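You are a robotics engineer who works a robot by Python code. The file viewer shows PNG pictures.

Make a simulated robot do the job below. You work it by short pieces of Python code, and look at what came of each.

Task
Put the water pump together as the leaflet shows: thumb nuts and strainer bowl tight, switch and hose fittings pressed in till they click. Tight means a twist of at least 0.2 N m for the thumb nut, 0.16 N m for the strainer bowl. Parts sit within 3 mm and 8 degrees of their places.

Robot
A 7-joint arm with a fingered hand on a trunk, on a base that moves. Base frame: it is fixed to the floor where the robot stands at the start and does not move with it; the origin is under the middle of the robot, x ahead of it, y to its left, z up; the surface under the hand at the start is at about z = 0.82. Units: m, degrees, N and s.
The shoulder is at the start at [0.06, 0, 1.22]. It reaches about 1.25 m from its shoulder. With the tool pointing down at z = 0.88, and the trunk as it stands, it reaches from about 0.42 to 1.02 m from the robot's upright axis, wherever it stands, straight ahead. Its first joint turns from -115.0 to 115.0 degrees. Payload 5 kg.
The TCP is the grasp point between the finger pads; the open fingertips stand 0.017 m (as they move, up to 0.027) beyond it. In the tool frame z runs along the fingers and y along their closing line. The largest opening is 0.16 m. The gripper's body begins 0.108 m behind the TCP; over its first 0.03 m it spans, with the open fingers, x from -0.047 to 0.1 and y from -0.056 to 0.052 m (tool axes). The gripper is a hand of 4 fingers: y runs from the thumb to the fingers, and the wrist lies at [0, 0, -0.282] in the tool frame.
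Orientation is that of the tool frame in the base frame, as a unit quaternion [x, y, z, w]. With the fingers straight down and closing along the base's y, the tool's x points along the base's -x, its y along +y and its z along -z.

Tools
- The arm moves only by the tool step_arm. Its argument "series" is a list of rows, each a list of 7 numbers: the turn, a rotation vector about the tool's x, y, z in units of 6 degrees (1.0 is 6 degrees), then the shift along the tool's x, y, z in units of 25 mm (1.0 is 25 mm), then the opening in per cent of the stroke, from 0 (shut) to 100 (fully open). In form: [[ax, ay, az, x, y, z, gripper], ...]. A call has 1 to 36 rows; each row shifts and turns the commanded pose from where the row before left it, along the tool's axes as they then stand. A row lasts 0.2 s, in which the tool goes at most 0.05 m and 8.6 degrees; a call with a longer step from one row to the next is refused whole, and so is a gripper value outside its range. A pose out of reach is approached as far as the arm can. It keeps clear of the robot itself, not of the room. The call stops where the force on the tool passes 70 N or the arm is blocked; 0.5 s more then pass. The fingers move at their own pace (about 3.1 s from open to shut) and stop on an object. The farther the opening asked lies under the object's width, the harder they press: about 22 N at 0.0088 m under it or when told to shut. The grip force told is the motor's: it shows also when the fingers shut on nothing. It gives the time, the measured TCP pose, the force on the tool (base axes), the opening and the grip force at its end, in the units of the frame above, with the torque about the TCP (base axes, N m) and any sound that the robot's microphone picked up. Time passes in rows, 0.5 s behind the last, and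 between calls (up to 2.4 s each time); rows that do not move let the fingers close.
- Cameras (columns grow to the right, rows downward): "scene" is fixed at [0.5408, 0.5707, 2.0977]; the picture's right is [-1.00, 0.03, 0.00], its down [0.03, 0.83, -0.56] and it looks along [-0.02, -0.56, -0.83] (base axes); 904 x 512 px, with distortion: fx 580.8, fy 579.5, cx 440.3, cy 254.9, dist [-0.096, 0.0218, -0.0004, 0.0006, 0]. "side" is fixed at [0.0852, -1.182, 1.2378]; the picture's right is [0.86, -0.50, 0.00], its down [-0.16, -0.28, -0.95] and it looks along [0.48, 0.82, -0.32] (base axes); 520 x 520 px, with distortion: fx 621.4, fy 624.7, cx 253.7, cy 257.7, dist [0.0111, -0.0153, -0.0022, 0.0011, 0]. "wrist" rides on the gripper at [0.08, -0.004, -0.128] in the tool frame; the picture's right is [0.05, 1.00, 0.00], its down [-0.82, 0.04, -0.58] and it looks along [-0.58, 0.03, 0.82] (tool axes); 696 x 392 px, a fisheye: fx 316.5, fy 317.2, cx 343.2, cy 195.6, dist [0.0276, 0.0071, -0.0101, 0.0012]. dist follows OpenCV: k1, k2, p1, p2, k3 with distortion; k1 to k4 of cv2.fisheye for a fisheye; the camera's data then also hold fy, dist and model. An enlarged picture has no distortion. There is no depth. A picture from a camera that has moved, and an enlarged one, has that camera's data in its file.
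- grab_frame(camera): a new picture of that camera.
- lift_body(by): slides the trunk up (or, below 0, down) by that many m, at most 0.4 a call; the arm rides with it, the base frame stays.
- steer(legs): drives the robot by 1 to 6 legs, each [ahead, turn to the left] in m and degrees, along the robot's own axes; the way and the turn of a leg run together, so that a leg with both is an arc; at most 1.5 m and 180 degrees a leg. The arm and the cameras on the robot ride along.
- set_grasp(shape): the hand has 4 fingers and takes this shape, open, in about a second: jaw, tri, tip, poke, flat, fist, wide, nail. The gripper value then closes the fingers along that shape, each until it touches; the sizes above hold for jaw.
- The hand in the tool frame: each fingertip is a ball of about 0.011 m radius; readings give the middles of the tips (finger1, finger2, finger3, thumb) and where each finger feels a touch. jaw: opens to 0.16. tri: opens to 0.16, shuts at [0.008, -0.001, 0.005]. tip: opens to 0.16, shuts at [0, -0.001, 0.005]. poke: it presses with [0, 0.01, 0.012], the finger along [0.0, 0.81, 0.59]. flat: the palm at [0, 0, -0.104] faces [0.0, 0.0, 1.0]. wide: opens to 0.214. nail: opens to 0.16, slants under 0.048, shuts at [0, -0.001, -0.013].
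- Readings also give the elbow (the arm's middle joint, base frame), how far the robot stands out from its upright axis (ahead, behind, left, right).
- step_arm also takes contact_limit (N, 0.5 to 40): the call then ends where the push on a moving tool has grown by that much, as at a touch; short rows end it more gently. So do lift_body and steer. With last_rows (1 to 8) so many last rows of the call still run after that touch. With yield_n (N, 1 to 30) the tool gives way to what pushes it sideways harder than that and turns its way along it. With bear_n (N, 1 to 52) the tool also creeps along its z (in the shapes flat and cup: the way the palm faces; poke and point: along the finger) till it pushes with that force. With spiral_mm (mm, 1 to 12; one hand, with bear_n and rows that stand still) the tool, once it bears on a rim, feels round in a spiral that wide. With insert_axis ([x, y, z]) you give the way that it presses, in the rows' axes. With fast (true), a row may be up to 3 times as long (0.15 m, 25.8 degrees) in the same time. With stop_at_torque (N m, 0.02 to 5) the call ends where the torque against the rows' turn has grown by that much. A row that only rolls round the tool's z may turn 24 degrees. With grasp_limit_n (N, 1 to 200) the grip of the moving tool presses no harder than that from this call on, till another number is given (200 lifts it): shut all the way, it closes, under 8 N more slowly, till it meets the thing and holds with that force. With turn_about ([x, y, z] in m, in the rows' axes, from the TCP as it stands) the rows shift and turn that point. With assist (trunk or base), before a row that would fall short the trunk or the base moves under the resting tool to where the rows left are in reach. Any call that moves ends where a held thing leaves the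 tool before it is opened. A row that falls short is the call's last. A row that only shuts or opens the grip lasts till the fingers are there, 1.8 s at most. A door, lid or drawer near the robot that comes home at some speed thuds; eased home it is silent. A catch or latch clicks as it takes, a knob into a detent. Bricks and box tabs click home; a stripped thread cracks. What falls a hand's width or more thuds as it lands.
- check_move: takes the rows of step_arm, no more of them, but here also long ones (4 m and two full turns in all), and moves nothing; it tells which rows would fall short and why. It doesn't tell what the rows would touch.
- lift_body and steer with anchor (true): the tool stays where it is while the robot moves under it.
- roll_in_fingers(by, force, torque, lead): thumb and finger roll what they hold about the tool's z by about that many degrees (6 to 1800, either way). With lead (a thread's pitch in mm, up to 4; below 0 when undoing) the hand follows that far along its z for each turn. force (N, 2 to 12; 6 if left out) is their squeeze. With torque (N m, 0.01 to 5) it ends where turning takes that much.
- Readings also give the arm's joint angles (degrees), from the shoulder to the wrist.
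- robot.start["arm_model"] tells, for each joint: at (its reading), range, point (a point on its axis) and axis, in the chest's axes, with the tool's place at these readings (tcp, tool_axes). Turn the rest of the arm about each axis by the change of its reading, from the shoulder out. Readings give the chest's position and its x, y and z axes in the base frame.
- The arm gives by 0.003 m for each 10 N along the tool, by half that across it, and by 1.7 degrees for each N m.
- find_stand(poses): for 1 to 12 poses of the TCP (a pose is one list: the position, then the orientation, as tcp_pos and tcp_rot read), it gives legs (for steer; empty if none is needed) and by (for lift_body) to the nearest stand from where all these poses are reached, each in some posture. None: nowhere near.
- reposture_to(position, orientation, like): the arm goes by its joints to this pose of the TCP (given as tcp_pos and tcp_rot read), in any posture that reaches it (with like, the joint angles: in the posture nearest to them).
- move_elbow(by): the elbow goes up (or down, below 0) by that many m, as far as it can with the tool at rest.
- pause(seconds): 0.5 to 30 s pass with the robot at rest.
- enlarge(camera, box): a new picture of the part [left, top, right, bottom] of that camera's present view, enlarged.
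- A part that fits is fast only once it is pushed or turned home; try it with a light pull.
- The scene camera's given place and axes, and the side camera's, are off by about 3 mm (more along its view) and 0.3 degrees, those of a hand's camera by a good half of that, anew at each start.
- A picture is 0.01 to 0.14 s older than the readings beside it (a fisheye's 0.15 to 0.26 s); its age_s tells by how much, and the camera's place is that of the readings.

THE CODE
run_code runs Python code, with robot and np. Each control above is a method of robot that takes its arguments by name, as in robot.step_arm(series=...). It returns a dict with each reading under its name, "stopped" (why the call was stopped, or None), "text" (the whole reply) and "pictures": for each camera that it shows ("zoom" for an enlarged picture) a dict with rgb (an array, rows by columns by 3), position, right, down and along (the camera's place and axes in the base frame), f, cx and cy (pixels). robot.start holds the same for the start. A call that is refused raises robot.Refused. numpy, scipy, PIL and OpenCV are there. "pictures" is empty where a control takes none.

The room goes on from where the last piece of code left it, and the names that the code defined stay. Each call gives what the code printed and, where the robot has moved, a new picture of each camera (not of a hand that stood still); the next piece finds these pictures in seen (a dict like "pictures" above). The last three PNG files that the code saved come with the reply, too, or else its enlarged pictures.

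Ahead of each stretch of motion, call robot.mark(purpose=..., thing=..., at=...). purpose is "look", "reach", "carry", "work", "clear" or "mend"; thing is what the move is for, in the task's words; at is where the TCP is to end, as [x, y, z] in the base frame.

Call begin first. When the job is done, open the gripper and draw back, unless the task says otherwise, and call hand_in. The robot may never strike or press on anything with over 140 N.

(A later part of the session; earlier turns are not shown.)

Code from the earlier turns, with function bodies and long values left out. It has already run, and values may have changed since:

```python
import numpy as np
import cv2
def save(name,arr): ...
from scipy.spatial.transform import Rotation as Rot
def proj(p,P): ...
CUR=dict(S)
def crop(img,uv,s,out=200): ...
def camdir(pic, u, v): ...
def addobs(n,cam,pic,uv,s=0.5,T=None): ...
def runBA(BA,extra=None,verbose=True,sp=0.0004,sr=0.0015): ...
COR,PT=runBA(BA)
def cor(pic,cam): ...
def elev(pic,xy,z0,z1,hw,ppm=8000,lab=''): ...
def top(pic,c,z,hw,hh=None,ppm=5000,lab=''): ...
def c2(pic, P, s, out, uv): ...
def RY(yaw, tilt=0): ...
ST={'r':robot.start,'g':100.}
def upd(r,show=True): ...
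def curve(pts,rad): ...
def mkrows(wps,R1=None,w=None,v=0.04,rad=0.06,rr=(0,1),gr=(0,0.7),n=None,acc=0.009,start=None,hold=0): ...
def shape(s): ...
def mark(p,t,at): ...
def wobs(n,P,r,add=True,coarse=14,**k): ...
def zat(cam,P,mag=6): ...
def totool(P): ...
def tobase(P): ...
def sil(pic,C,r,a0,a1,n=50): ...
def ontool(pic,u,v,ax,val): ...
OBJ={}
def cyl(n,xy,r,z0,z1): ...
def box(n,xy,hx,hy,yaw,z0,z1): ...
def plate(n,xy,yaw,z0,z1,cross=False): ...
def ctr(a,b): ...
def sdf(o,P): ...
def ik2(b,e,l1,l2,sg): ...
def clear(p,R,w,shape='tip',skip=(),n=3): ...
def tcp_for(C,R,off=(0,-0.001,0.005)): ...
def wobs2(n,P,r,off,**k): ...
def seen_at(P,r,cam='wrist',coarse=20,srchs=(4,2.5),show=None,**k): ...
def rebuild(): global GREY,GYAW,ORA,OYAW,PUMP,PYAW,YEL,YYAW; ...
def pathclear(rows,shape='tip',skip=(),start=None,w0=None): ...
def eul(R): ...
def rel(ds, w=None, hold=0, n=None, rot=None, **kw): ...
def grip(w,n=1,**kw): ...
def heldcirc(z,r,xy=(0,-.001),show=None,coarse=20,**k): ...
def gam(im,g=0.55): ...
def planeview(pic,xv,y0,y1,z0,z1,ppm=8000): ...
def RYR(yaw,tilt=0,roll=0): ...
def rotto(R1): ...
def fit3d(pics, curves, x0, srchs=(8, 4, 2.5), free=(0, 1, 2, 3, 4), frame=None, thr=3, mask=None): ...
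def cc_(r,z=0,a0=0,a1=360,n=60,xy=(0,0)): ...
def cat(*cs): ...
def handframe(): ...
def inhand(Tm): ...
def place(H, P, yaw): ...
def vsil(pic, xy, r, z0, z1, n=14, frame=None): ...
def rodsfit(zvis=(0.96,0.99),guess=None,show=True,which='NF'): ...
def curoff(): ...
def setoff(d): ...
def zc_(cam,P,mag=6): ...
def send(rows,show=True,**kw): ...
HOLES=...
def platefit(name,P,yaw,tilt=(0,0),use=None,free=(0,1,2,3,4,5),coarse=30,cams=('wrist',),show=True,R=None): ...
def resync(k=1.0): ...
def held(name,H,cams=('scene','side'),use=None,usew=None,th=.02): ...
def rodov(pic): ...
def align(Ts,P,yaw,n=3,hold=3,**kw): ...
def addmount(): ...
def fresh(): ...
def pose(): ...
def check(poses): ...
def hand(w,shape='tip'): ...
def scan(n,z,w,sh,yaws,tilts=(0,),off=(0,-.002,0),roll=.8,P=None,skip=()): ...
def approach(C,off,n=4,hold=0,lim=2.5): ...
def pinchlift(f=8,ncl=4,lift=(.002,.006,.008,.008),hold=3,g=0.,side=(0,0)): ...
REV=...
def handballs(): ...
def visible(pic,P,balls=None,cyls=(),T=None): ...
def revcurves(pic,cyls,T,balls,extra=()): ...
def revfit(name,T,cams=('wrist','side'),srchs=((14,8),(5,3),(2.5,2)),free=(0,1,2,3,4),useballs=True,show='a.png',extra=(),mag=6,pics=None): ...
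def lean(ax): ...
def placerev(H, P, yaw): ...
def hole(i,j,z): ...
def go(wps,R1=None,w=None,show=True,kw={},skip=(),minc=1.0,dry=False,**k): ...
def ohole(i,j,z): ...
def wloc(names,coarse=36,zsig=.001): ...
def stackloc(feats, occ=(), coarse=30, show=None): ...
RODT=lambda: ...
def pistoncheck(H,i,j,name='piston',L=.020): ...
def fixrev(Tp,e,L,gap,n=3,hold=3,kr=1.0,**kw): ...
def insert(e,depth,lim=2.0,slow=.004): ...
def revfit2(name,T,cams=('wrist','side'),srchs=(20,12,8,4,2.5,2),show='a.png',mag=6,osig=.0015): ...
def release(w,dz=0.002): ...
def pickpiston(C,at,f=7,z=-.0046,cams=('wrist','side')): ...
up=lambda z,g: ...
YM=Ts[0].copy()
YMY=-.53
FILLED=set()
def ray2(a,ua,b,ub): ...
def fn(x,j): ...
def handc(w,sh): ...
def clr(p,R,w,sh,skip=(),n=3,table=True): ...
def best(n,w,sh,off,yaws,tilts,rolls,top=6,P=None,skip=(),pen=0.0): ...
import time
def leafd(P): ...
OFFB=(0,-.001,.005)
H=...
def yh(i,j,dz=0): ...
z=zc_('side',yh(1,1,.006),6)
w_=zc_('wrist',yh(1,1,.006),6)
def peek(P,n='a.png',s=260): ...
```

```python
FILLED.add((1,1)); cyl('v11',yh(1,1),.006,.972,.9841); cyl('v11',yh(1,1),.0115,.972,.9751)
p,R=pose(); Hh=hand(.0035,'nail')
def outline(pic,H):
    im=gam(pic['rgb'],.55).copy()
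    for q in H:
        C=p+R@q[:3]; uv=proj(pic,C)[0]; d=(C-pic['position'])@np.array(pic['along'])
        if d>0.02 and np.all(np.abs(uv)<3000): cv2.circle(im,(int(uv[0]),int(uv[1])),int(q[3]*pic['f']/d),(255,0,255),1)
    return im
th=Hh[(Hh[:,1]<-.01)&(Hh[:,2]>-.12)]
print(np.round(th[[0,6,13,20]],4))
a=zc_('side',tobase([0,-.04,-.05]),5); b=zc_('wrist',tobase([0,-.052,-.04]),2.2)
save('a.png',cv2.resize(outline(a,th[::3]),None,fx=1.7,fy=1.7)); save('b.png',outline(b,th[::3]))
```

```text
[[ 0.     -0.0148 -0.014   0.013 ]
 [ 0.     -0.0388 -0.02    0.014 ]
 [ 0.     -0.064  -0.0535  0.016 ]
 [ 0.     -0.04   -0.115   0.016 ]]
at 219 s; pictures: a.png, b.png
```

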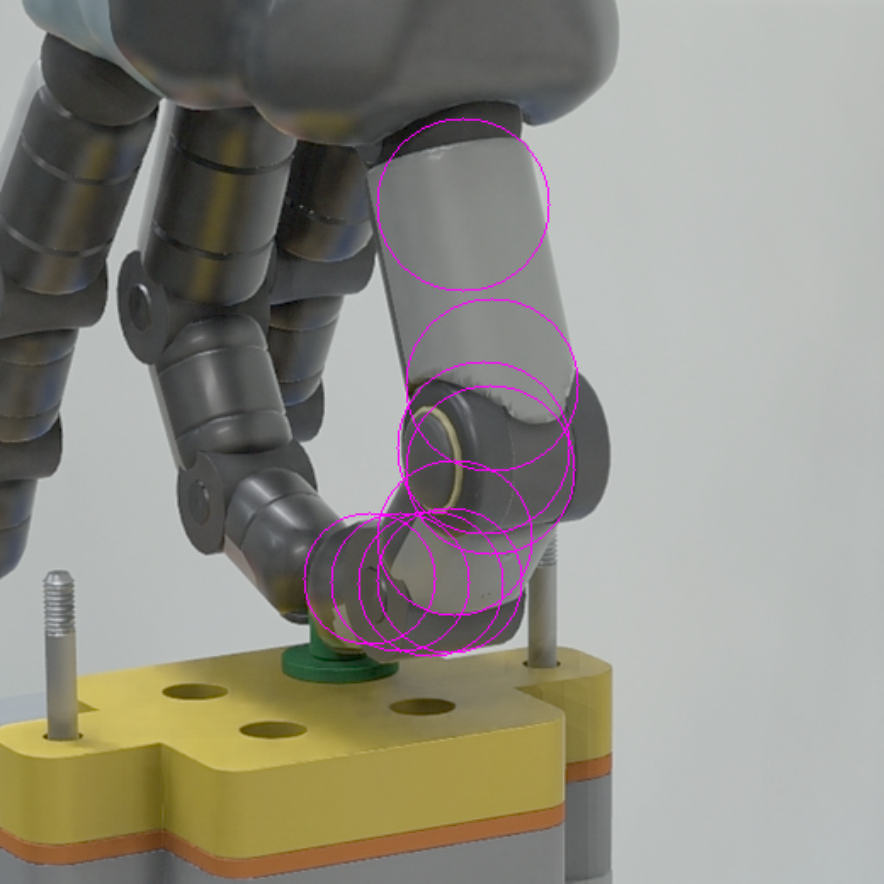

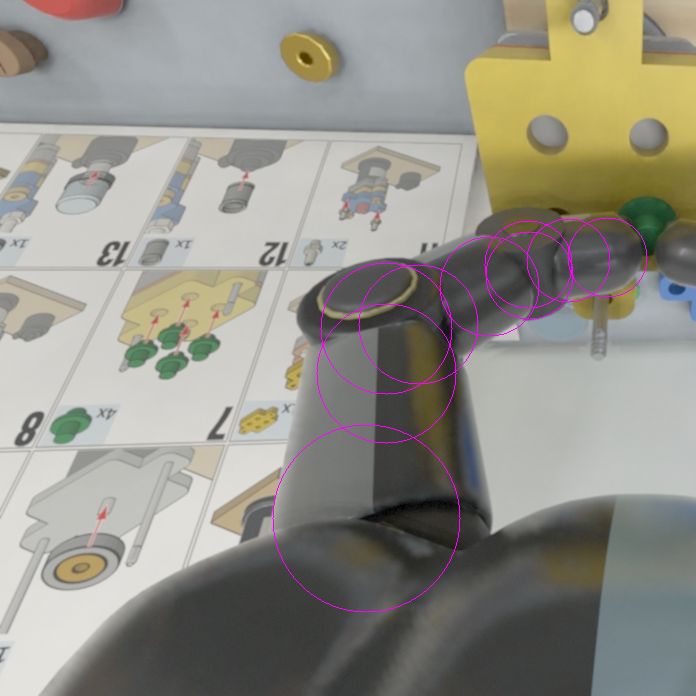

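```python
import copy
SAVE=copy.deepcopy(OBJ)
def future():
    for k in('g1','g2','g3','g4','nut1','nut2','red'): OBJ[k]=[]
    plate('blue',YM,0,.972,.992,cross=True); OBJ['top']=[]
    for k in('rodN','rodF'): cyl('top',PT[k],.0125,.992,1.006)
    cyl('top',YM,.016,.992,1.014)
future()
for sh,w,zz in(('tip+',.024,.853),('jaw',.024,.853)):
    best('fitB',w,sh,OFFB,range(-180,101,10),(-30,-20,-10,0,10,20,30),(-20,-10,0,10,20),P=[.6451,-.3357,zz],top=5,pen=.03)
best('fitB',.016,'nail+',(0,-.002,-.005),range(-180,101,10),(-30,-20,-10,0,10,20,30),(-20,-10,0,10,20),top=5,pen=.03)
OBJ['fitB']=[]
for sh in('jaw','tip+'): best('bowl',.056,sh,OFFB,range(-120,101,10),(-20,-10,0,10,20),(-24,-16,-8,0,8,16),P=[.7141,-.3562,.851],top=4,pen=.03)
OBJ.clear(); OBJ.update(copy.deepcopy(SAVE))
```

```text
fitB tip+ (-140, 30, 20, [(6.5, 'bowl'), (11.0, 'base'), (13.1, 'table')])
fitB tip+ (-150, 20, 10, [(3.5, 'leaflet'), (6.0, 'top'), (6.6, 'blue')])
fitB tip+ (-140, 20, 10, [(1.9, 'top'), (2.5, 'bowl'), (3.0, 'blue')])
fitB tip+ (-130, 30, 20, [(1.3, 'bowl'), (8.4, 'base'), (8.5, 'blue')])
fitB tip+ (-150, 20, 20, [(0.5, 'leaflet'), (1.5, 'blue'), (3.9, 'top')])
fitB jaw (-110, 30, 0, [(4.3, 'bowl'), (5.1, 'blue'), (6.4, 'yellow')])
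fitB jaw (-120, 30, 10, [(4.2, 'bowl'), (8.2, 'base'), (10.5, 'blue')])
fitB jaw (-110, 30, 10, [(3.1, 'blue'), (3.6, 'motor'), (3.7, 'yellow')])
fitB jaw (50, -30, -10, [(1.8, 'top'), (2.9, 'table'), (5.5, 'flange')])
fitB jaw (-120, 30, 0, [(1.0, 'wall'), (1.8, 'bowl'), (6.6, 'table')])
fitB nail+ (-140, 30, 20, [(11.7, 'blue'), (11.8, 'bowl'), (13.5, 'base')])
fitB nail+ (-130, 30, 20, [(2.8, 'blue'), (5.0, 'bowl'), (7.8, 'top')])
fitB nail+ (-150, 20, 10, [(1.5, 'leaflet'), (4.1, 'top'), (5.1, 'blue')])
fitB nail+ (-140, 20, 10, [(1.5, 'top'), (2.2, 'blue'), (3.3, 'yellow')])
fitB nail+ (-140, 20, 0, [(0.1, 'wall'), (3.5, 'bowl'), (7.1, 'blue')])
bowl jaw (20, 0, -16, [(8.8, 'table'), (9.6, 'blue'), (12.7, 'yellow')])
bowl jaw (30, 0, -16, [(8.8, 'table'), (9.1, 'leaflet'), (22.2, 'wall')])
bowl jaw (40, 0, -16, [(5.9, 'leaflet'), (8.8, 'table'), (16.4, 'wall')])
bowl jaw (-80, 20, 16, [(4.6, 'blue'), (5.9, 'yellow'), (6.3, 'top')])
bowl tip+ (10, 0, -8, [(1.1, 'leaflet'), (2.4, 'wall'), (7.6, 'table')])
bowl tip+ (40, 0, 0, [(-0.3, 'leaflet'), (1.7, 'wall'), (14.4, 'base')])
bowl tip+ (0, 0, -8, [(-0.6, 'wall'), (4.3, 'leaflet'), (6.8, 'blue')])
bowl tip+ (20, 0, -8, [(-2.1, 'leaflet'), (6.9, 'wall'), (7.6, 'table')])
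at 219 s; pictures: none, as the robot has not moved
```

```python
from scipy.optimize import minimize
def opt(n,w,sh,off,starts,P=None,skip=(),pen=.03,only=None):
    P=PT[n] if P is None else P; out=[]
    def f(x):
        R=RYR(*x); return -(clr(tcp_for(P,R,off),R,w,sh,skip=[n]+list(skip),n=1)[0][0]-pen*np.hypot(x[1],x[2]))
    for s in starts:
        r=minimize(f,s,method='Nelder-Mead',options=dict(initial_simplex=np.array(s)+np.vstack([np.zeros(3),np.eye(3)*5]),xatol=.3,fatol=.05,maxfev=150))
        R=RYR(*r.x); print(n,sh,np.round(r.x,1),clr(tcp_for(P,R,off),R,w,sh,skip=[n]+list(skip),n=5))
OFFG=(.0003,-.002,-.005)
print('bowl now')
opt('bowl',.054,'jaw',OFFB,[(20,5,-16),(35,0,-16),(-80,20,16)],P=[.7141,-.3562,.853])
opt('bowl',.054,'tip+',OFFB,[(40,0,-3),(10,0,-8)],P=[.7141,-.3562,.854])
print('g1, bowl gone'); opt('g1',.010,'nail+',OFFG,[(35,12,6),(10,8,13),(-10,0,12)],skip=['bowl'])
print('g1, all there, splayed'); opt('g1',.010,'nail',OFFG,[(54,4,1)])
print('g1, all there, tucked'); opt('g1',.010,'nail+',OFFG,[(54,4,1),(45,10,6)])
```

```text
bowl now
bowl jaw [ 19.8  -1.6 -10.5] [(4.8, 'g1'), (5.1, 'wall'), (5.1, 'leaflet'), (6.0, 'fitB'), (13.7, 'table')]
bowl jaw [ 19.2  -1.4 -10.6] [(4.9, 'g1'), (5.0, 'leaflet'), (5.3, 'wall'), (6.3, 'fitB'), (13.8, 'table')]
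bowl jaw [-75.9  18.9  13.4] [(5.2, 'yellow'), (5.2, 'wall'), (5.2, 'fitB'), (11.2, 'leaflet'), (11.3, 'orange')]
bowl tip+ [43.3 -3.8 -4.6] [(1.7, 'wall'), (1.8, 'leaflet'), (2.2, 'blue'), (9.5, 'base'), (12.3, 'fitB')]
bowl tip+ [ 4.8 -0.6 -6.2] [(-1.2, 'wall'), (-1.1, 'leaflet'), (-0.9, 'blue'), (3.5, 'g1'), (13.4, 'table')]
g1, bowl gone
g1 nail+ [36.1 15.7  8.6] [(2.1, 'blue'), (2.1, 'leaflet'), (4.9, 'base'), (5.5, 'table'), (20.7, 'wall')]
g1 nail+ [ 6.9  8.6 14.5] [(-0.5, 'blue'), (-0.5, 'yellow'), (-0.1, 'grey'), (-0.0, 'orange'), (0.1, 'leaflet')]
g1 nail+ [-7.6  0.3 11.1] [(-2.2, 'blue'), (-2.2, 'leaflet'), (-2.0, 'yellow'), (1.5, 'orange'), (3.4, 'grey')]
g1, all there, splayed
g1 nail [54.3  1.3  0.5] [(0.5, 'wall'), (0.5, 'bowl'), (0.5, 'blue'), (0.6, 'base'), (3.6, 'leaflet')]
g1, all there, tucked
g1 nail+ [52.1  3.5  7.1] [(-6.9, 'blue'), (-6.7, 'wall'), (-6.6, 'leaflet'), (-3.2, 'base'), (-1.4, 'bowl')]
g1 nail+ [47.2  4.   8. ] [(-5.2, 'blue'), (-5.1, 'wall'), (-5.0, 'bowl'), (-5.0, 'leaflet'), (0.4, 'base')]
at 219 s; pictures: none, as the robot has not moved
```

```python
t0=time.time()
best('g1',.010,'nail+',OFFG,range(-180,180,10),range(-40,41,10),(0,6,12,18,24,30),top=12)
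print(time.time()-t0)
```

```text
g1 nail+ (140, -20, 12, [(0.9, 'blue'), (3.3, 'wall'), (4.1, 'bowl')])
g1 nail+ (120, -30, 18, [(0.1, 'wall'), (0.8, 'base'), (3.1, 'table')])
g1 nail+ (130, -20, 12, [(-0.6, 'base'), (3.7, 'wall'), (4.3, 'fitB')])
g1 nail+ (130, -30, 18, [(-0.7, 'blue'), (1.7, 'leaflet'), (3.1, 'table')])
g1 nail+ (140, -30, 12, [(-1.1, 'blue'), (2.4, 'base'), (5.3, 'table')])
g1 nail+ (120, -40, 18, [(-1.4, 'base'), (1.0, 'table'), (2.6, 'blue')])
g1 nail+ (130, -30, 12, [(-1.6, 'base'), (2.6, 'leaflet'), (2.8, 'blue')])
g1 nail+ (150, -20, 12, [(-2.8, 'blue'), (-2.2, 'bowl'), (4.5, 'wall')])
g1 nail+ (140, -20, 6, [(-3.0, 'base'), (-1.0, 'table'), (1.8, 'blue')])
g1 nail+ (120, -40, 24, [(-3.2, 'table'), (-1.6, 'blue'), (3.6, 'wall')])
g1 nail+ (150, -20, 6, [(-3.2, 'bowl'), (-1.5, 'blue'), (-1.0, 'table')])
g1 nail+ (130, -30, 24, [(-3.8, 'blue'), (-3.5, 'wall'), (-1.3, 'table')])
9.035317420959473
at 219 s; pictures: none, as the robot has not moved
```

```python
print(OBJ['blue'],OBJ['fitB'])
for w in(.010,.008):
    opt('g1',w,'nail+',OFFG,[(135,-22,12),(125,-28,16),(140,-15,10)],pen=.0)
opt('g1',.010,'nail+',(.0003,-.002,-.004),[(135,-22,12)],pen=.0)
for y in(128,132,136,140):
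  for t in(-16,-20,-24):
    R=RYR(y,t,12); print(y,t,clr(tcp_for(PT['g1'],R,OFFG),R,.010,'nail+',skip=['g1'],n=5))
```

```text
[('b', array([ 0.6976, -0.2099]), 0.038, 0.038, np.float64(0.006981317007977318), 0.8192, 0.839), ('b', array([ 0.6976, -0.2099]), 0.064, 0.013, np.float64(0.006981317007977318), 0.8192, 0.839), ('b', array([ 0.6976, -0.2099]), 0.013, 0.066, np.float64(0.006981317007977318), 0.8192, 0.839)] [('c', array([ 0.6451, -0.3357]), 0.0127, 0.8192, 0.8395), ('c', array([ 0.6451, -0.3357]), 0.0072, 0.8192, 0.862)]
g1 nail+ [133.9 -21.1  12.7] [(2.9, 'base'), (2.9, 'blue'), (3.9, 'wall'), (4.6, 'fitB'), (8.4, 'bowl')]
g1 nail+ [129.7 -27.9  15.5] [(1.8, 'blue'), (1.9, 'leaflet'), (1.9, 'base'), (4.6, 'fitB'), (5.3, 'table')]
g1 nail+ [133.2 -23.2  13.3] [(2.7, 'base'), (2.7, 'blue'), (4.6, 'fitB'), (6.4, 'wall'), (7.6, 'table')]
g1 nail+ [132.5 -22.8  14.5] [(2.9, 'blue'), (3.2, 'base'), (3.5, 'wall'), (4.7, 'fitB'), (7.0, 'leaflet')]
g1 nail+ [130.  -27.9  15.4] [(2.0, 'blue'), (2.0, 'base'), (2.1, 'leaflet'), (4.5, 'fitB'), (5.6, 'table')]
g1 nail+ [133.9 -23.8  12.6] [(2.4, 'blue'), (2.5, 'base'), (4.7, 'fitB'), (8.3, 'table'), (9.0, 'wall')]
g1 nail+ [131.4 -23.7  14.9] [(3.1, 'blue'), (3.2, 'base'), (4.1, 'wall'), (4.4, 'leaflet'), (4.8, 'fitB')]
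128 -16 [(-1.9, 'wall'), (-1.2, 'base'), (4.1, 'leaflet'), (5.0, 'fitB'), (5.8, 'blue')]
128 -20 [(-1.9, 'base'), (3.0, 'leaflet'), (4.0, 'wall'), (4.7, 'fitB'), (5.2, 'blue')]
128 -24 [(-2.1, 'base'), (2.0, 'leaflet'), (4.5, 'fitB'), (4.5, 'blue'), (7.3, 'wall')]
132 -16 [(-3.0, 'wall'), (1.2, 'base'), (4.4, 'fitB'), (4.5, 'blue'), (8.1, 'bowl')]
132 -20 [(0.9, 'base'), (3.5, 'wall'), (3.9, 'blue'), (4.3, 'fitB'), (8.3, 'leaflet')]
132 -24 [(1.0, 'base'), (3.2, 'blue'), (4.3, 'fitB'), (6.9, 'leaflet'), (7.7, 'table')]
136 -16 [(-3.7, 'wall'), (3.1, 'blue'), (4.2, 'base'), (5.0, 'fitB'), (5.5, 'bowl')]
136 -20 [(2.4, 'blue'), (3.3, 'wall'), (3.4, 'base'), (5.1, 'fitB'), (6.7, 'bowl')]
136 -24 [(1.7, 'blue'), (1.8, 'base'), (5.4, 'fitB'), (7.7, 'table'), (7.8, 'bowl')]
140 -16 [(-4.2, 'wall'), (1.6, 'blue'), (2.9, 'bowl'), (6.8, 'base'), (6.8, 'fitB')]
140 -20 [(0.9, 'blue'), (3.3, 'wall'), (4.1, 'bowl'), (5.2, 'base'), (6.7, 'fitB')]
140 -24 [(0.3, 'blue'), (3.9, 'base'), (5.2, 'bowl'), (5.9, 'fitB'), (7.7, 'table')]
at 219 s; pictures: none, as the robot has not moved
```

```python
for y,t,ro in((0,9,4),(0,11,4),(10,11,4),(20,10,4),(25,9,3)):
    R=RYR(y,t,ro); print(y,t,ro,clr(tcp_for(PT['g2'],R,OFFG),R,.012,'nail+',skip=['g2'],n=4))
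mark('clear','green valve',ST['cmd'][0]+[0,0,.05])
r=release(.011,dz=.0003)
Rg=RYR(5,11,4); pg=tcp_for(PT['g2'],Rg,OFFG); p0=ST['cmd'][0]
mark('reach','green valve',pg)
r=go([p0+[0,0,.05],[.62,-.15,1.02],[pg[0]-.02,pg[1]-.02,.92],pg+[-.002,0,.016]],Rg,w=.011,rr=(.15,.8),rad=.05,hold=3,skip=['v11'],v=.045)
wloc(['g2','screen'])
```

```text
0 9 4 [(0.8, 'table'), (7.8, 'wall'), (37.0, 'bar1'), (59.8, 'tray')]
0 11 4 [(-0.2, 'table'), (12.2, 'wall'), (36.9, 'bar1'), (58.6, 'tray')]
10 11 4 [(-0.2, 'table'), (10.4, 'wall'), (36.9, 'bar1'), (42.1, 'tray')]
20 10 4 [(0.3, 'table'), (7.1, 'wall'), (23.0, 'tray'), (33.9, 'trayfloor')]
25 9 3 [(-0.9, 'table'), (5.9, 'wall'), (13.9, 'tray'), (25.8, 'trayfloor')]
t 220.6 p [ 0.5582 -0.296   0.9796] ypr [ 0.39 -0.73  3.88] F [0.4, 0.8, 0.6] T [0.0, -0.03, 0.0] w 0.0118 ff 0.0 stop None
    fingertips: [[0.0301, 0.114, -0.0062], [0.0001, 0.0165, -0.0123], [-0.0304, 0.1119, -0.0046], [0.0002, -0.0189, -0.0131]]
    joint angles: [56.4, 35.3, 29.7, 115.2, -22.1, 36.7, -103.4]
    joints allow a turn about the tool's z of: [350.0, -100.0]
    meas-cmd mm [1.6 2.2 0.6] cmd ypr [-0.03 -0.77  3.82]
rows 19 target [0.722  0.0519 0.8498] clear [(8.9, 'yellow', 0), (13.5, 'wall', 15), (13.9, 'g2', 15), (21.0, 'rodF', 1)]
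t 224.5 p [0.7225 0.0526 0.851 ] ypr [  4.15 -10.95   4.08] F [-0.1, -0.1, 0.7] T [-0.01, -0.01, -0.01] w 0.0119 ff 0.1 stop None
    mean force: [-0.11, 0.19, 0.1]
    fingertips: [[0.0301, 0.124, -0.0139], [0.0001, 0.0165, -0.0123], [-0.0291, 0.1253, -0.015], [0.0002, -0.0189, -0.0131]]
    joint angles: [9.8, 47.6, 15.8, 110.6, -29.5, 13.8, -66.6]
    joints allow a turn about the tool's z of: [330.0, -140.0]
    meas-cmd mm [0.5 0.7 1.2] cmd ypr [  4.22 -10.97   4.07]
  no screen 0.0
wloc ['g2'] [-0.1 -0.5 -0. ] res [0. 0.]
true-cmd [0.7 1.2 1.2]
at 225 s; pictures: scene, wrist, side, 947_zoom.png, 948_zoom.png
```

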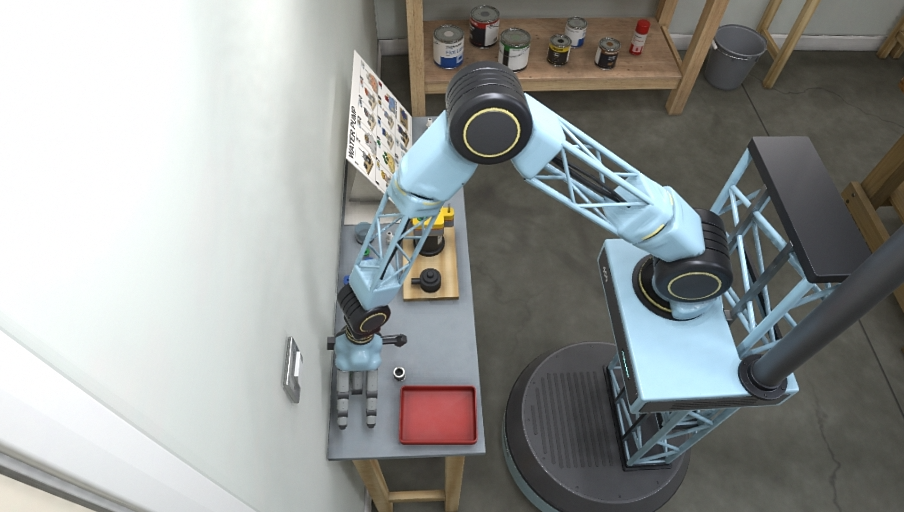

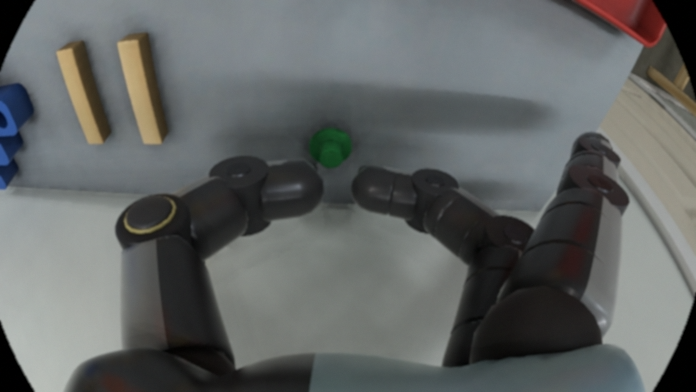

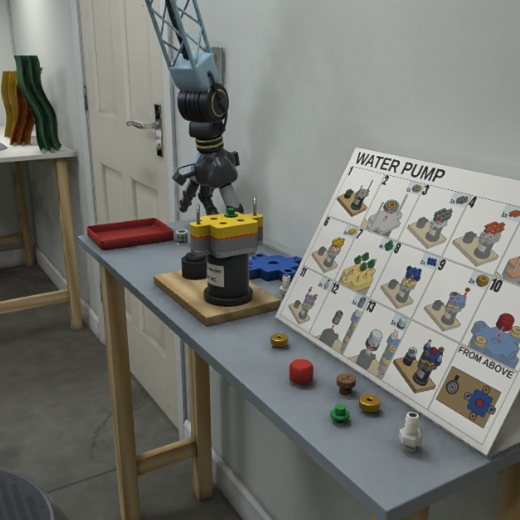

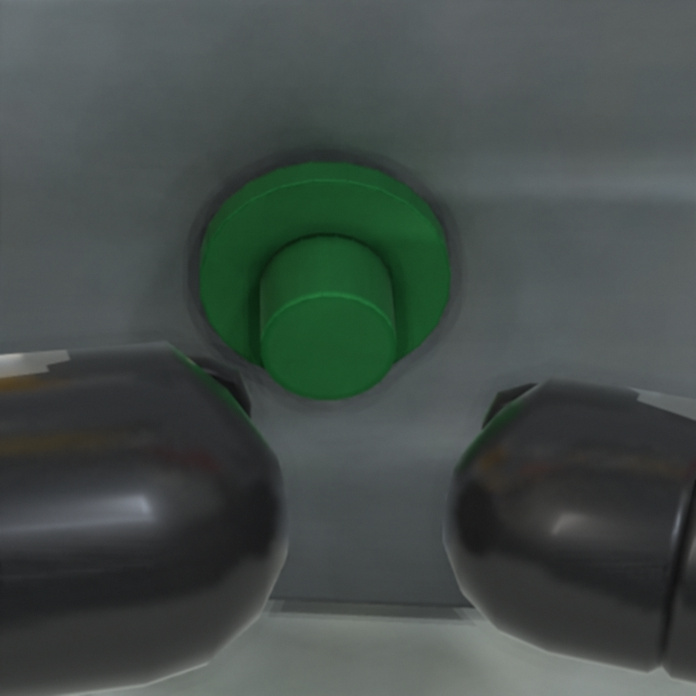

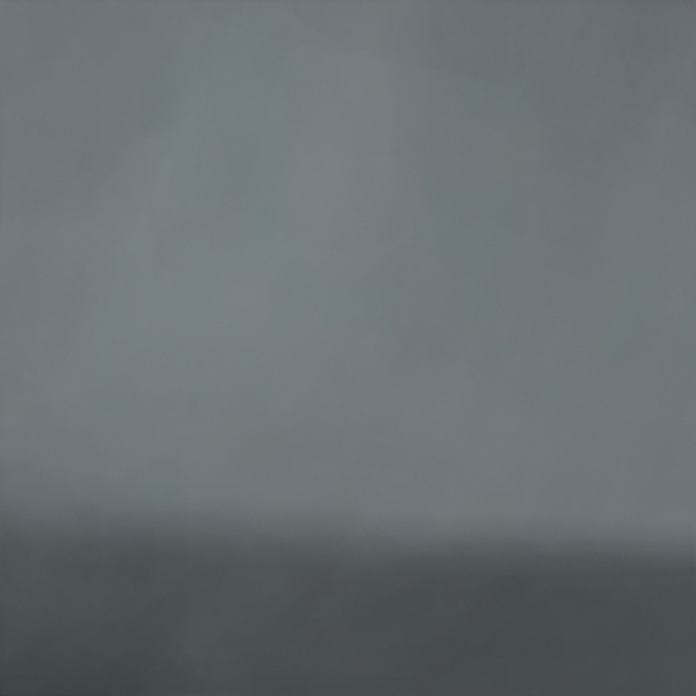

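```python
def pickgreen(n,at,z=-.0048,cams=('wrist','side'),side=(0,0)):
    r=approach(PT[n],(0.0003,-.002,z))
    if r['stopped']: return None
    mark('carry','green valve',at)
    r=pinchlift(7,ncl=5,lift=(.002,.006,.010,.012),g=.4,side=side)
    return revfit2('green',(tobase([0,-.002,-.005]),np.eye(3)),cams=cams)
H=pickgreen('g2',yh(1,-1,.008),side=(-.004,0),cams=('wrist','scene'))
```

```text
approach mm [  1.3  -1.2 -17. ]
t 226.0 p [0.7237 0.0513 0.8332] ypr [  4.25 -11.02   3.94] F [0.4, -0.4, 0.3] T [0.02, -0.01, 0.0] w 0.0119 ff 0.1 stop None
    fingertips: [[0.0301, 0.124, -0.0139], [0.0001, 0.0165, -0.0123], [-0.0291, 0.1253, -0.015], [0.0002, -0.0189, -0.0131]]
    joint angles: [9.1, 49.4, 14.7, 109.9, -30.0, 12.4, -66.2]
    joints allow a turn about the tool's z of: [330.0, -140.0]
    meas-cmd mm [0.3 0.6 0.5] cmd ypr [  4.22 -10.97   4.07]
t 229.0 p [0.72   0.0516 0.8637] ypr [  4.14 -11.05   4.05] F [-0.2, 0.6, -0.5] T [0.01, -0.03, -0.01] w 0.0048 ff 5.0 stop None
    mean force: [0.02, 0.17, -0.03]
    fingertips: [[0.0305, 0.1067, -0.0012], [0.0, 0.0119, -0.012], [-0.0298, 0.1068, -0.0017], [-0.0006, -0.0165, -0.0142]]
    touch: [-, [-0.0001, 0.0054, -0.0034], -, [-0.0004, -0.0064, -0.0059]]
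    joint angles: [10.6, 46.4, 16.6, 111.3, -29.4, 14.5, -66.7]
    joints allow a turn about the tool's z of: [330.0, -140.0]
    meas-cmd mm [0.7 1.  1.1] cmd ypr [  4.22 -10.97   4.07]
green in tool [-0.6 -1.5 -3.5] lean [0.68 0.18] off [0. 0. 0.] q 0.98
at 229 s; pictures: scene, wrist, side, a.png
```

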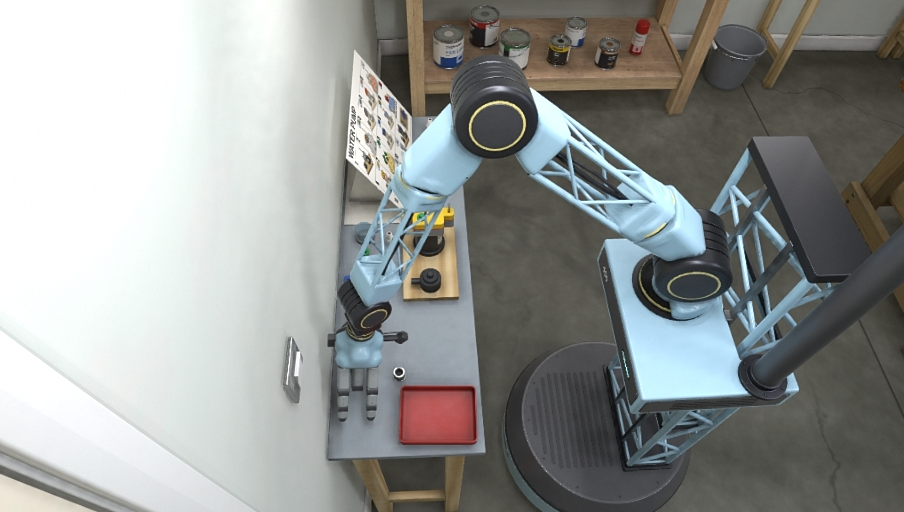

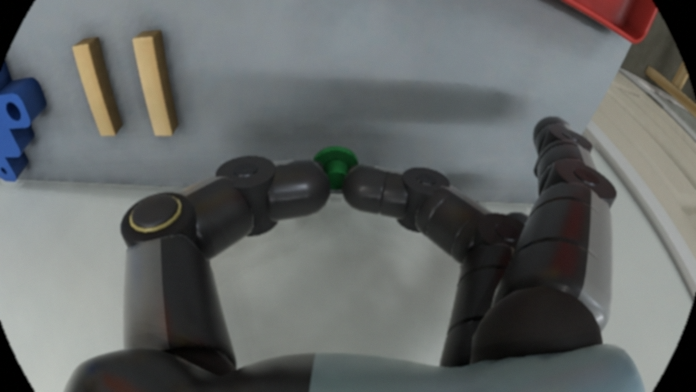

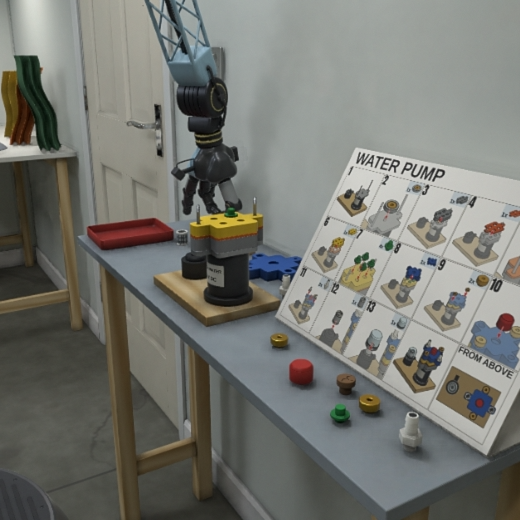

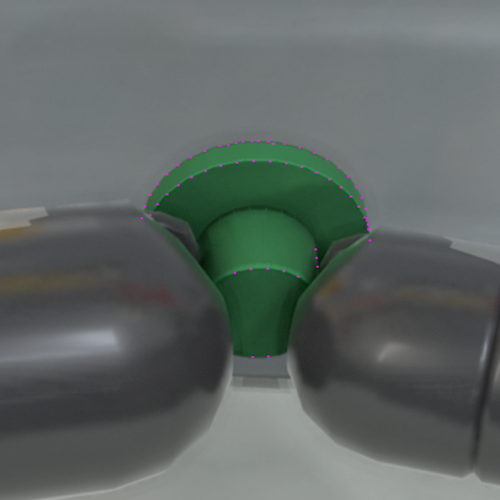

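```python
OBJ['g2']=[]; H=(H[0]+[.0008,0,-.0013],H[1])
pt,Rt=placerev(H,yh(1,-1,.019+.0045),0); print(pt,eul(Rt),'seated clearance',clr(pt-[0,0,.0115],Rt,.005,'nail+')); p0=ST['cmd'][0]
r=go([p0+[-.03,-.02,.09],[.60,-.15,1.04],pt+[0,.02,.04],pt],Rt,rad=.05,hold=3,v=.04)
Tp,e=pistoncheck(H,1,-1,'green',.019)
```

```text
[ 0.5587 -0.3305  0.991 ] [ -0.43 -11.75   4.18] seated clearance [(2.1, 'v11'), (7.0, 'yellow'), (23.7, 'rodF')]
rows 21 target [ 0.5587 -0.3305  0.991 ] clear [(12.7, 'v11', 17), (16.8, 'wall', 0), (18.4, 'yellow', 17), (24.3, 'rodF', 17)]
t 233.3 p [ 0.5588 -0.3292  0.9956] ypr [ -0.09 -11.59   3.89] F [-0.1, 0.6, -0.2] T [-0.01, -0.01, 0.0] w 0.0042 ff 6.6 stop None
    mean force: [-0.17, -0.07, 0.2]
    fingertips: [[0.03, 0.095, 0.0033], [0.0, 0.0119, -0.012], [-0.0294, 0.0938, 0.0042], [-0.0006, -0.0165, -0.0142]]
    touch: [-, [-0.0012, 0.0051, -0.0028], -, [0.0011, -0.007, -0.0029]]
    joint angles: [67.8, 34.4, 36.4, 118.6, -21.2, 27.1, -109.4]
    joints allow a turn about the tool's z of: [360.0, -100.0]
    meas-cmd mm [0.1 1.3 4.6] cmd ypr [ -0.43 -11.75   4.18]
stackloc [-0.01  0.98  1.98] q 0.47 n 5 true-cmd [0.1 0.3 2.6]
green top [ 0.558  -0.3317  0.9981] lean xy deg [-1.32  1.11] q 0.84 views 2 in tool [-0.1 -1.3 -4.6]
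foot-hole mm [0.89 0.22 7.  ]
at 233 s; pictures: scene, wrist, side, b.png, a.png
```

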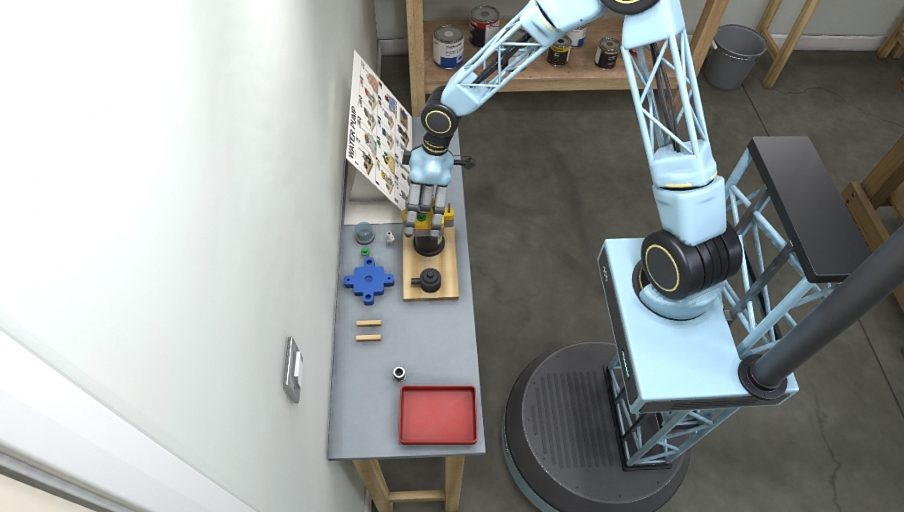

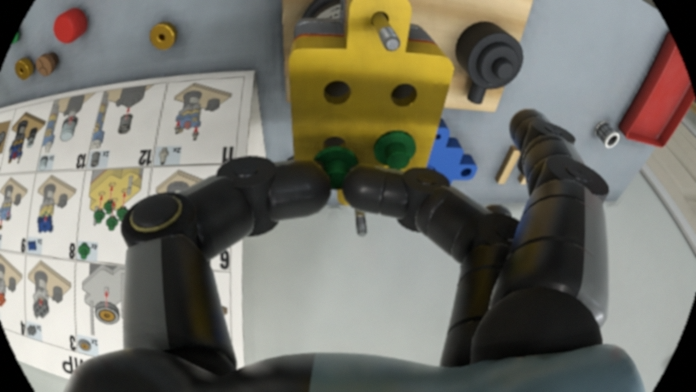

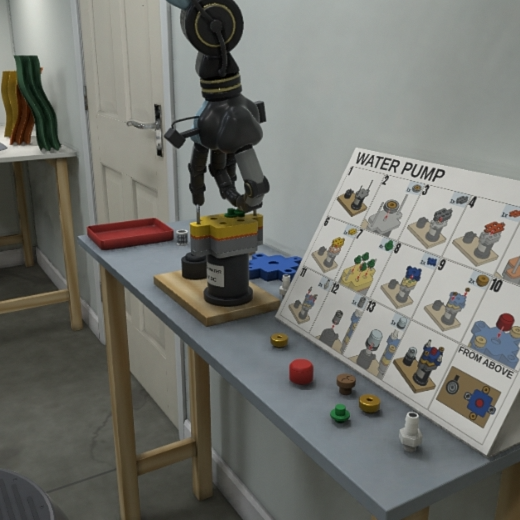

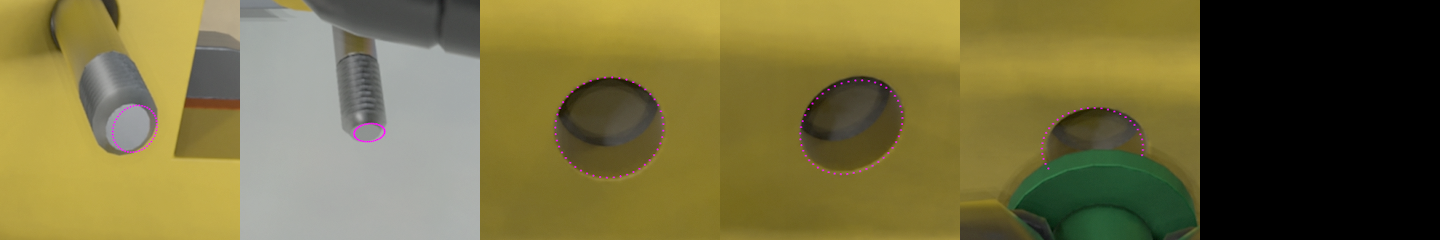

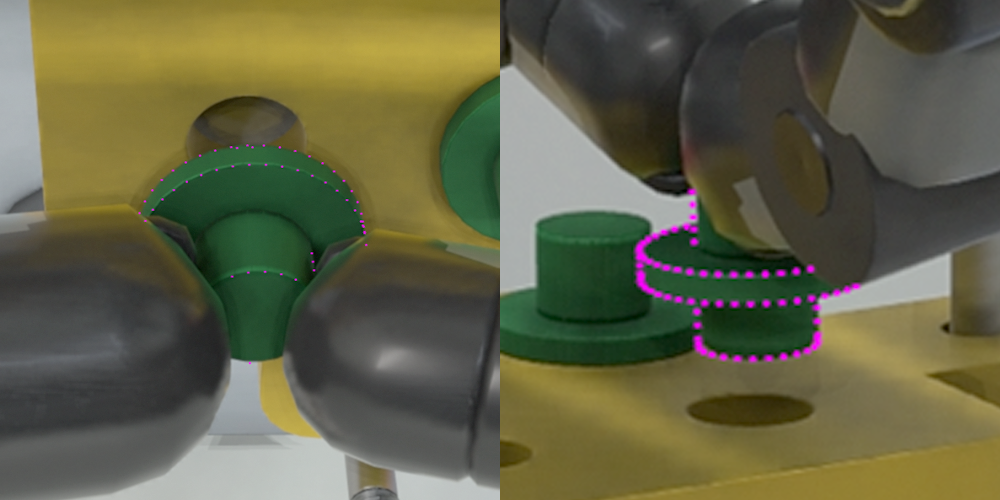

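```python
print(ST['r']['text'])
g=robot.grab_frame(camera='wrist'); print(g['text']); print(g['pictures']['wrist']['position'],CUR['wrist']['position'],g['pictures']['wrist'].get('age_s'))
```

```text
clock: 233.3
tcp_pos: [0.5585, -0.329, 0.9935]
tcp_rot: [-0.002, 0.994, 0.034, 0.101]
force: [-0.1, 0.6, -0.2]
mean force: [-0.17, -0.07, 0.2]
ft_torque: [-0.01, -0.01, 0.0]
grip_width: 0.0042
finger_force: 6.6
shape: nail
fingertips: [[0.03, 0.095, 0.0033], [0.0, 0.0119, -0.012], [-0.0294, 0.0938, 0.0042], [-0.0006, -0.0165, -0.0142]]
touch: [-, [-0.0012, 0.0051, -0.0028], -, [0.0011, -0.007, -0.0029]]
joint angles: [67.8, 34.4, 36.4, 118.6, -21.2, 27.1, -109.4]
elbow: [0.2012, -0.2793, 1.6105]
joints allow a turn about the tool's z of: [360.0, -100.0]
trunk travel left (down, up): [-0.576, 0.414]
robot x, y, heading: [-0.0013, -0.0015, -0.2]
stands out: [0.602, 0.31, 0.35, 0.417]
chest position: [-0.0004, -0.0008, 1.2204]
chest axes: [[1.0, 0.0, -0.0001], [0.0, 1.0, 0.0001], [0.0001, -0.0001, 1.0]]
taken
[ 0.4548 -0.3417  1.1044] [ 0.4548 -0.3417  1.1044] 0.222
at 233 s; pictures: none, as the robot has not moved
```

```python
Tp,e=pistoncheck(H,1,-1,'green',.019)
```

```text
stackloc [-0.1  -0.65  0.05] q 0.54 n 5 true-cmd [0.2 1.  2.6]
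green top [ 0.5582 -0.3311  0.9979] lean xy deg [-1.19  1.11] q 0.8 views 2 in tool [-0.2 -1.3 -4.4]
foot-hole mm [1.07 0.89 6.81]
at 233 s; pictures: b.png, a.png
```

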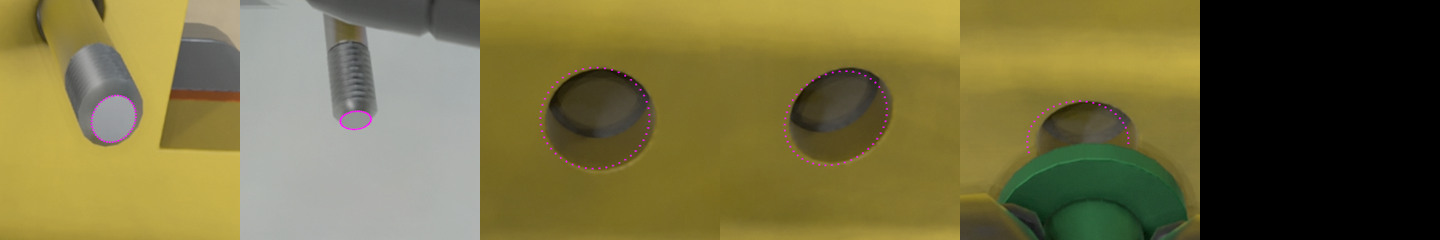

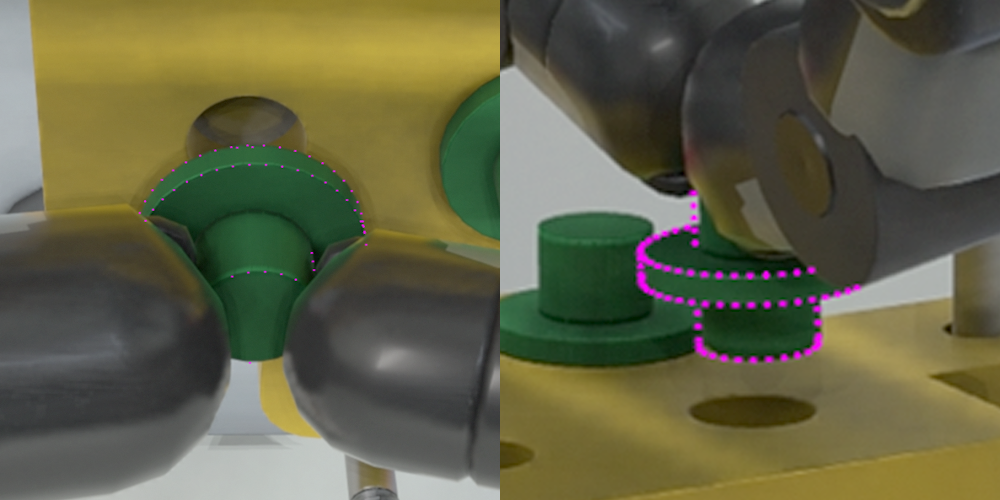

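```python
print(HOLES['yellow'])
def greencheck(H,i,j):
    p,R=pose()
    occ=[((p+R@H[0],R@H[1]),REV['green'])]+[((yh(a,b,.012),np.eye(3)),REV['green'][:-1]) for a,b in FILLED]
    ft=[(yh(a,b),.00635) for a in(-1,1) for b in(-1,1) if (a,b) not in FILLED]
    if len(ft)<3: ft+=[(YM+Rot.from_euler('z',YMY,degrees=True).apply([s*.052,0,0]),.0037) for s in(-1,1)]
    stackloc(ft,occ,show='b.png'); p,R=pose()
    Tp=revfit('green',(p+R@H[0],R@H[1]),srchs=((10,6),(4,3),(2.5,2)))
    e=Tp[0]-Tp[1][:,2]*.019-yh(i,j); print('foot-hole mm',np.round(e*1000,2)); return Tp,e
Tn=platefit('yellow',YM,YMY,cams=('side',),use=[2,3,4],free=(0,2),show=False)
print('side lateral shift',(Tn[0]-YM)@[.86,-.5,0]*1000)
Tw=platefit('yellow',YM,YMY,cams=('wrist',),use=[2,3],free=(0,1,2,5),show=False)
Tp,e=greencheck(H,1,-1)
```

```text
[((-0.052, 0), 0.0037), ((0.052, 0), 0.0037), ((-0.016, -0.016), 0.0064), ((-0.016, 0.016), 0.0064), ((0.016, -0.016), 0.0064), ((0.016, 0.016), 0.0064)]
yellow fit [ 0.5415 -0.3162  0.9723] [ 0.    0.   -0.53] q 1.0 n 3
side lateral shift -0.145692125531236
yellow fit [ 0.5416 -0.3153  0.9719] [0.   0.   0.43] q 1.0 n 2
stackloc [-0.09  0.64  0.35] q 0.67 n 3 true-cmd [0.3 0.3 2.3]
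green top [ 0.5578 -0.3317  0.9981] lean xy deg [-1.8  1.4] q 0.82 views 2 in tool [ 0.2 -1.2 -5.1]
foot-hole mm [0.87 0.15 7.05]
at 233 s; pictures: b.png, a.png
```

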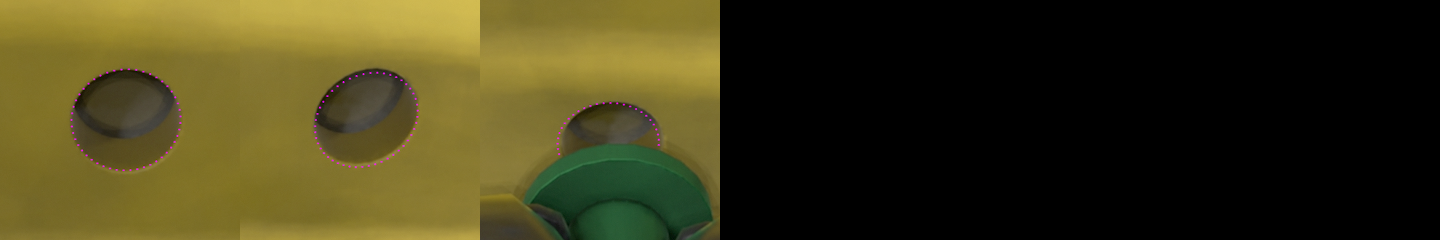

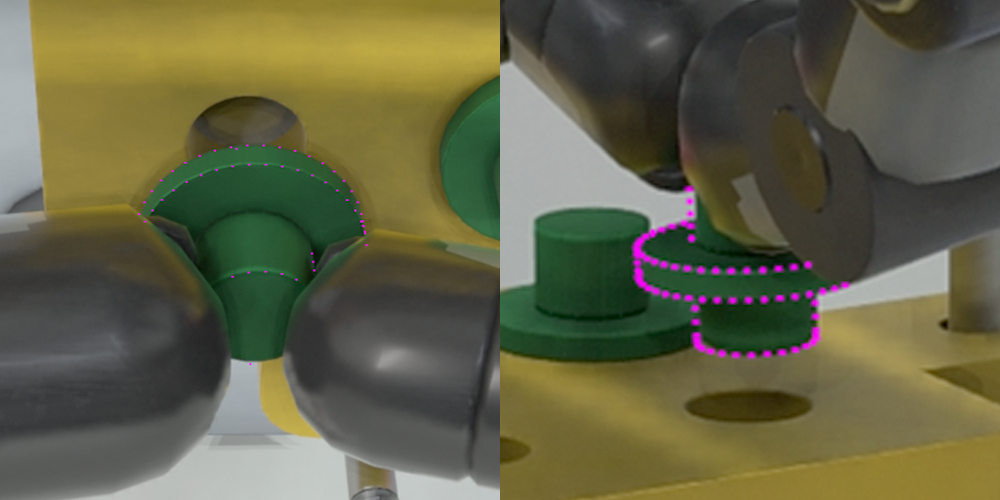

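```python
YMY=.42; YM=np.array([.5417,-.3159,.9722])
Tp,e=greencheck(H,1,-1)
r=rel([([-e[0]*.8,-e[1]*.8,-(e[2]-.0022)],3)],hold=3)
Tp,e=greencheck(H,1,-1)
```

```text
stackloc [-0.06 -0.02 -0.6 ] q 1.0 n 3 true-cmd [0.4 0.4 2.8]
green top [ 0.5583 -0.3317  0.9981] lean xy deg [-0.89  0.86] q 0.88 views 2 in tool [-0.2 -1.3 -4.4]
foot-hole mm [ 0.82 -0.21  6.9 ]
t 234.6 p [ 0.5577 -0.3286  0.9873] ypr [ -0.11 -11.54   3.99] F [-0.4, -0.5, -0.7] T [-0.01, -0.02, -0.01] w 0.0042 ff 7.4 stop None
    mean force: [-0.09, 0.17, -0.03]
    fingertips: [[0.03, 0.095, 0.0033], [0.0, 0.0119, -0.012], [-0.0294, 0.0938, 0.0042], [-0.0006, -0.0165, -0.0142]]
    touch: [-, [-0.0012, 0.0054, -0.0022], -, [0.0011, -0.0072, -0.0027]]
    joint angles: [67.4, 34.8, 35.9, 118.8, -21.6, 26.4, -109.2]
    joints allow a turn about the tool's z of: [360.0, -100.0]
    meas-cmd mm [-0.3  1.7  1. ] cmd ypr [ -0.43 -11.75   4.18]
stackloc [-0.9   0.84 -0.08] q 1.0 n 2 true-cmd [0.6 0.9 1. ]
green top [ 0.5575 -0.3311  0.992 ] lean xy deg [-0.49  1.12] q 0.84 views 2 in tool [ 0.1 -1.3 -4.9]
foot-hole mm [-0.17  0.35  0.85]
at 235 s; pictures: scene, wrist, side, b.png, a.png
```

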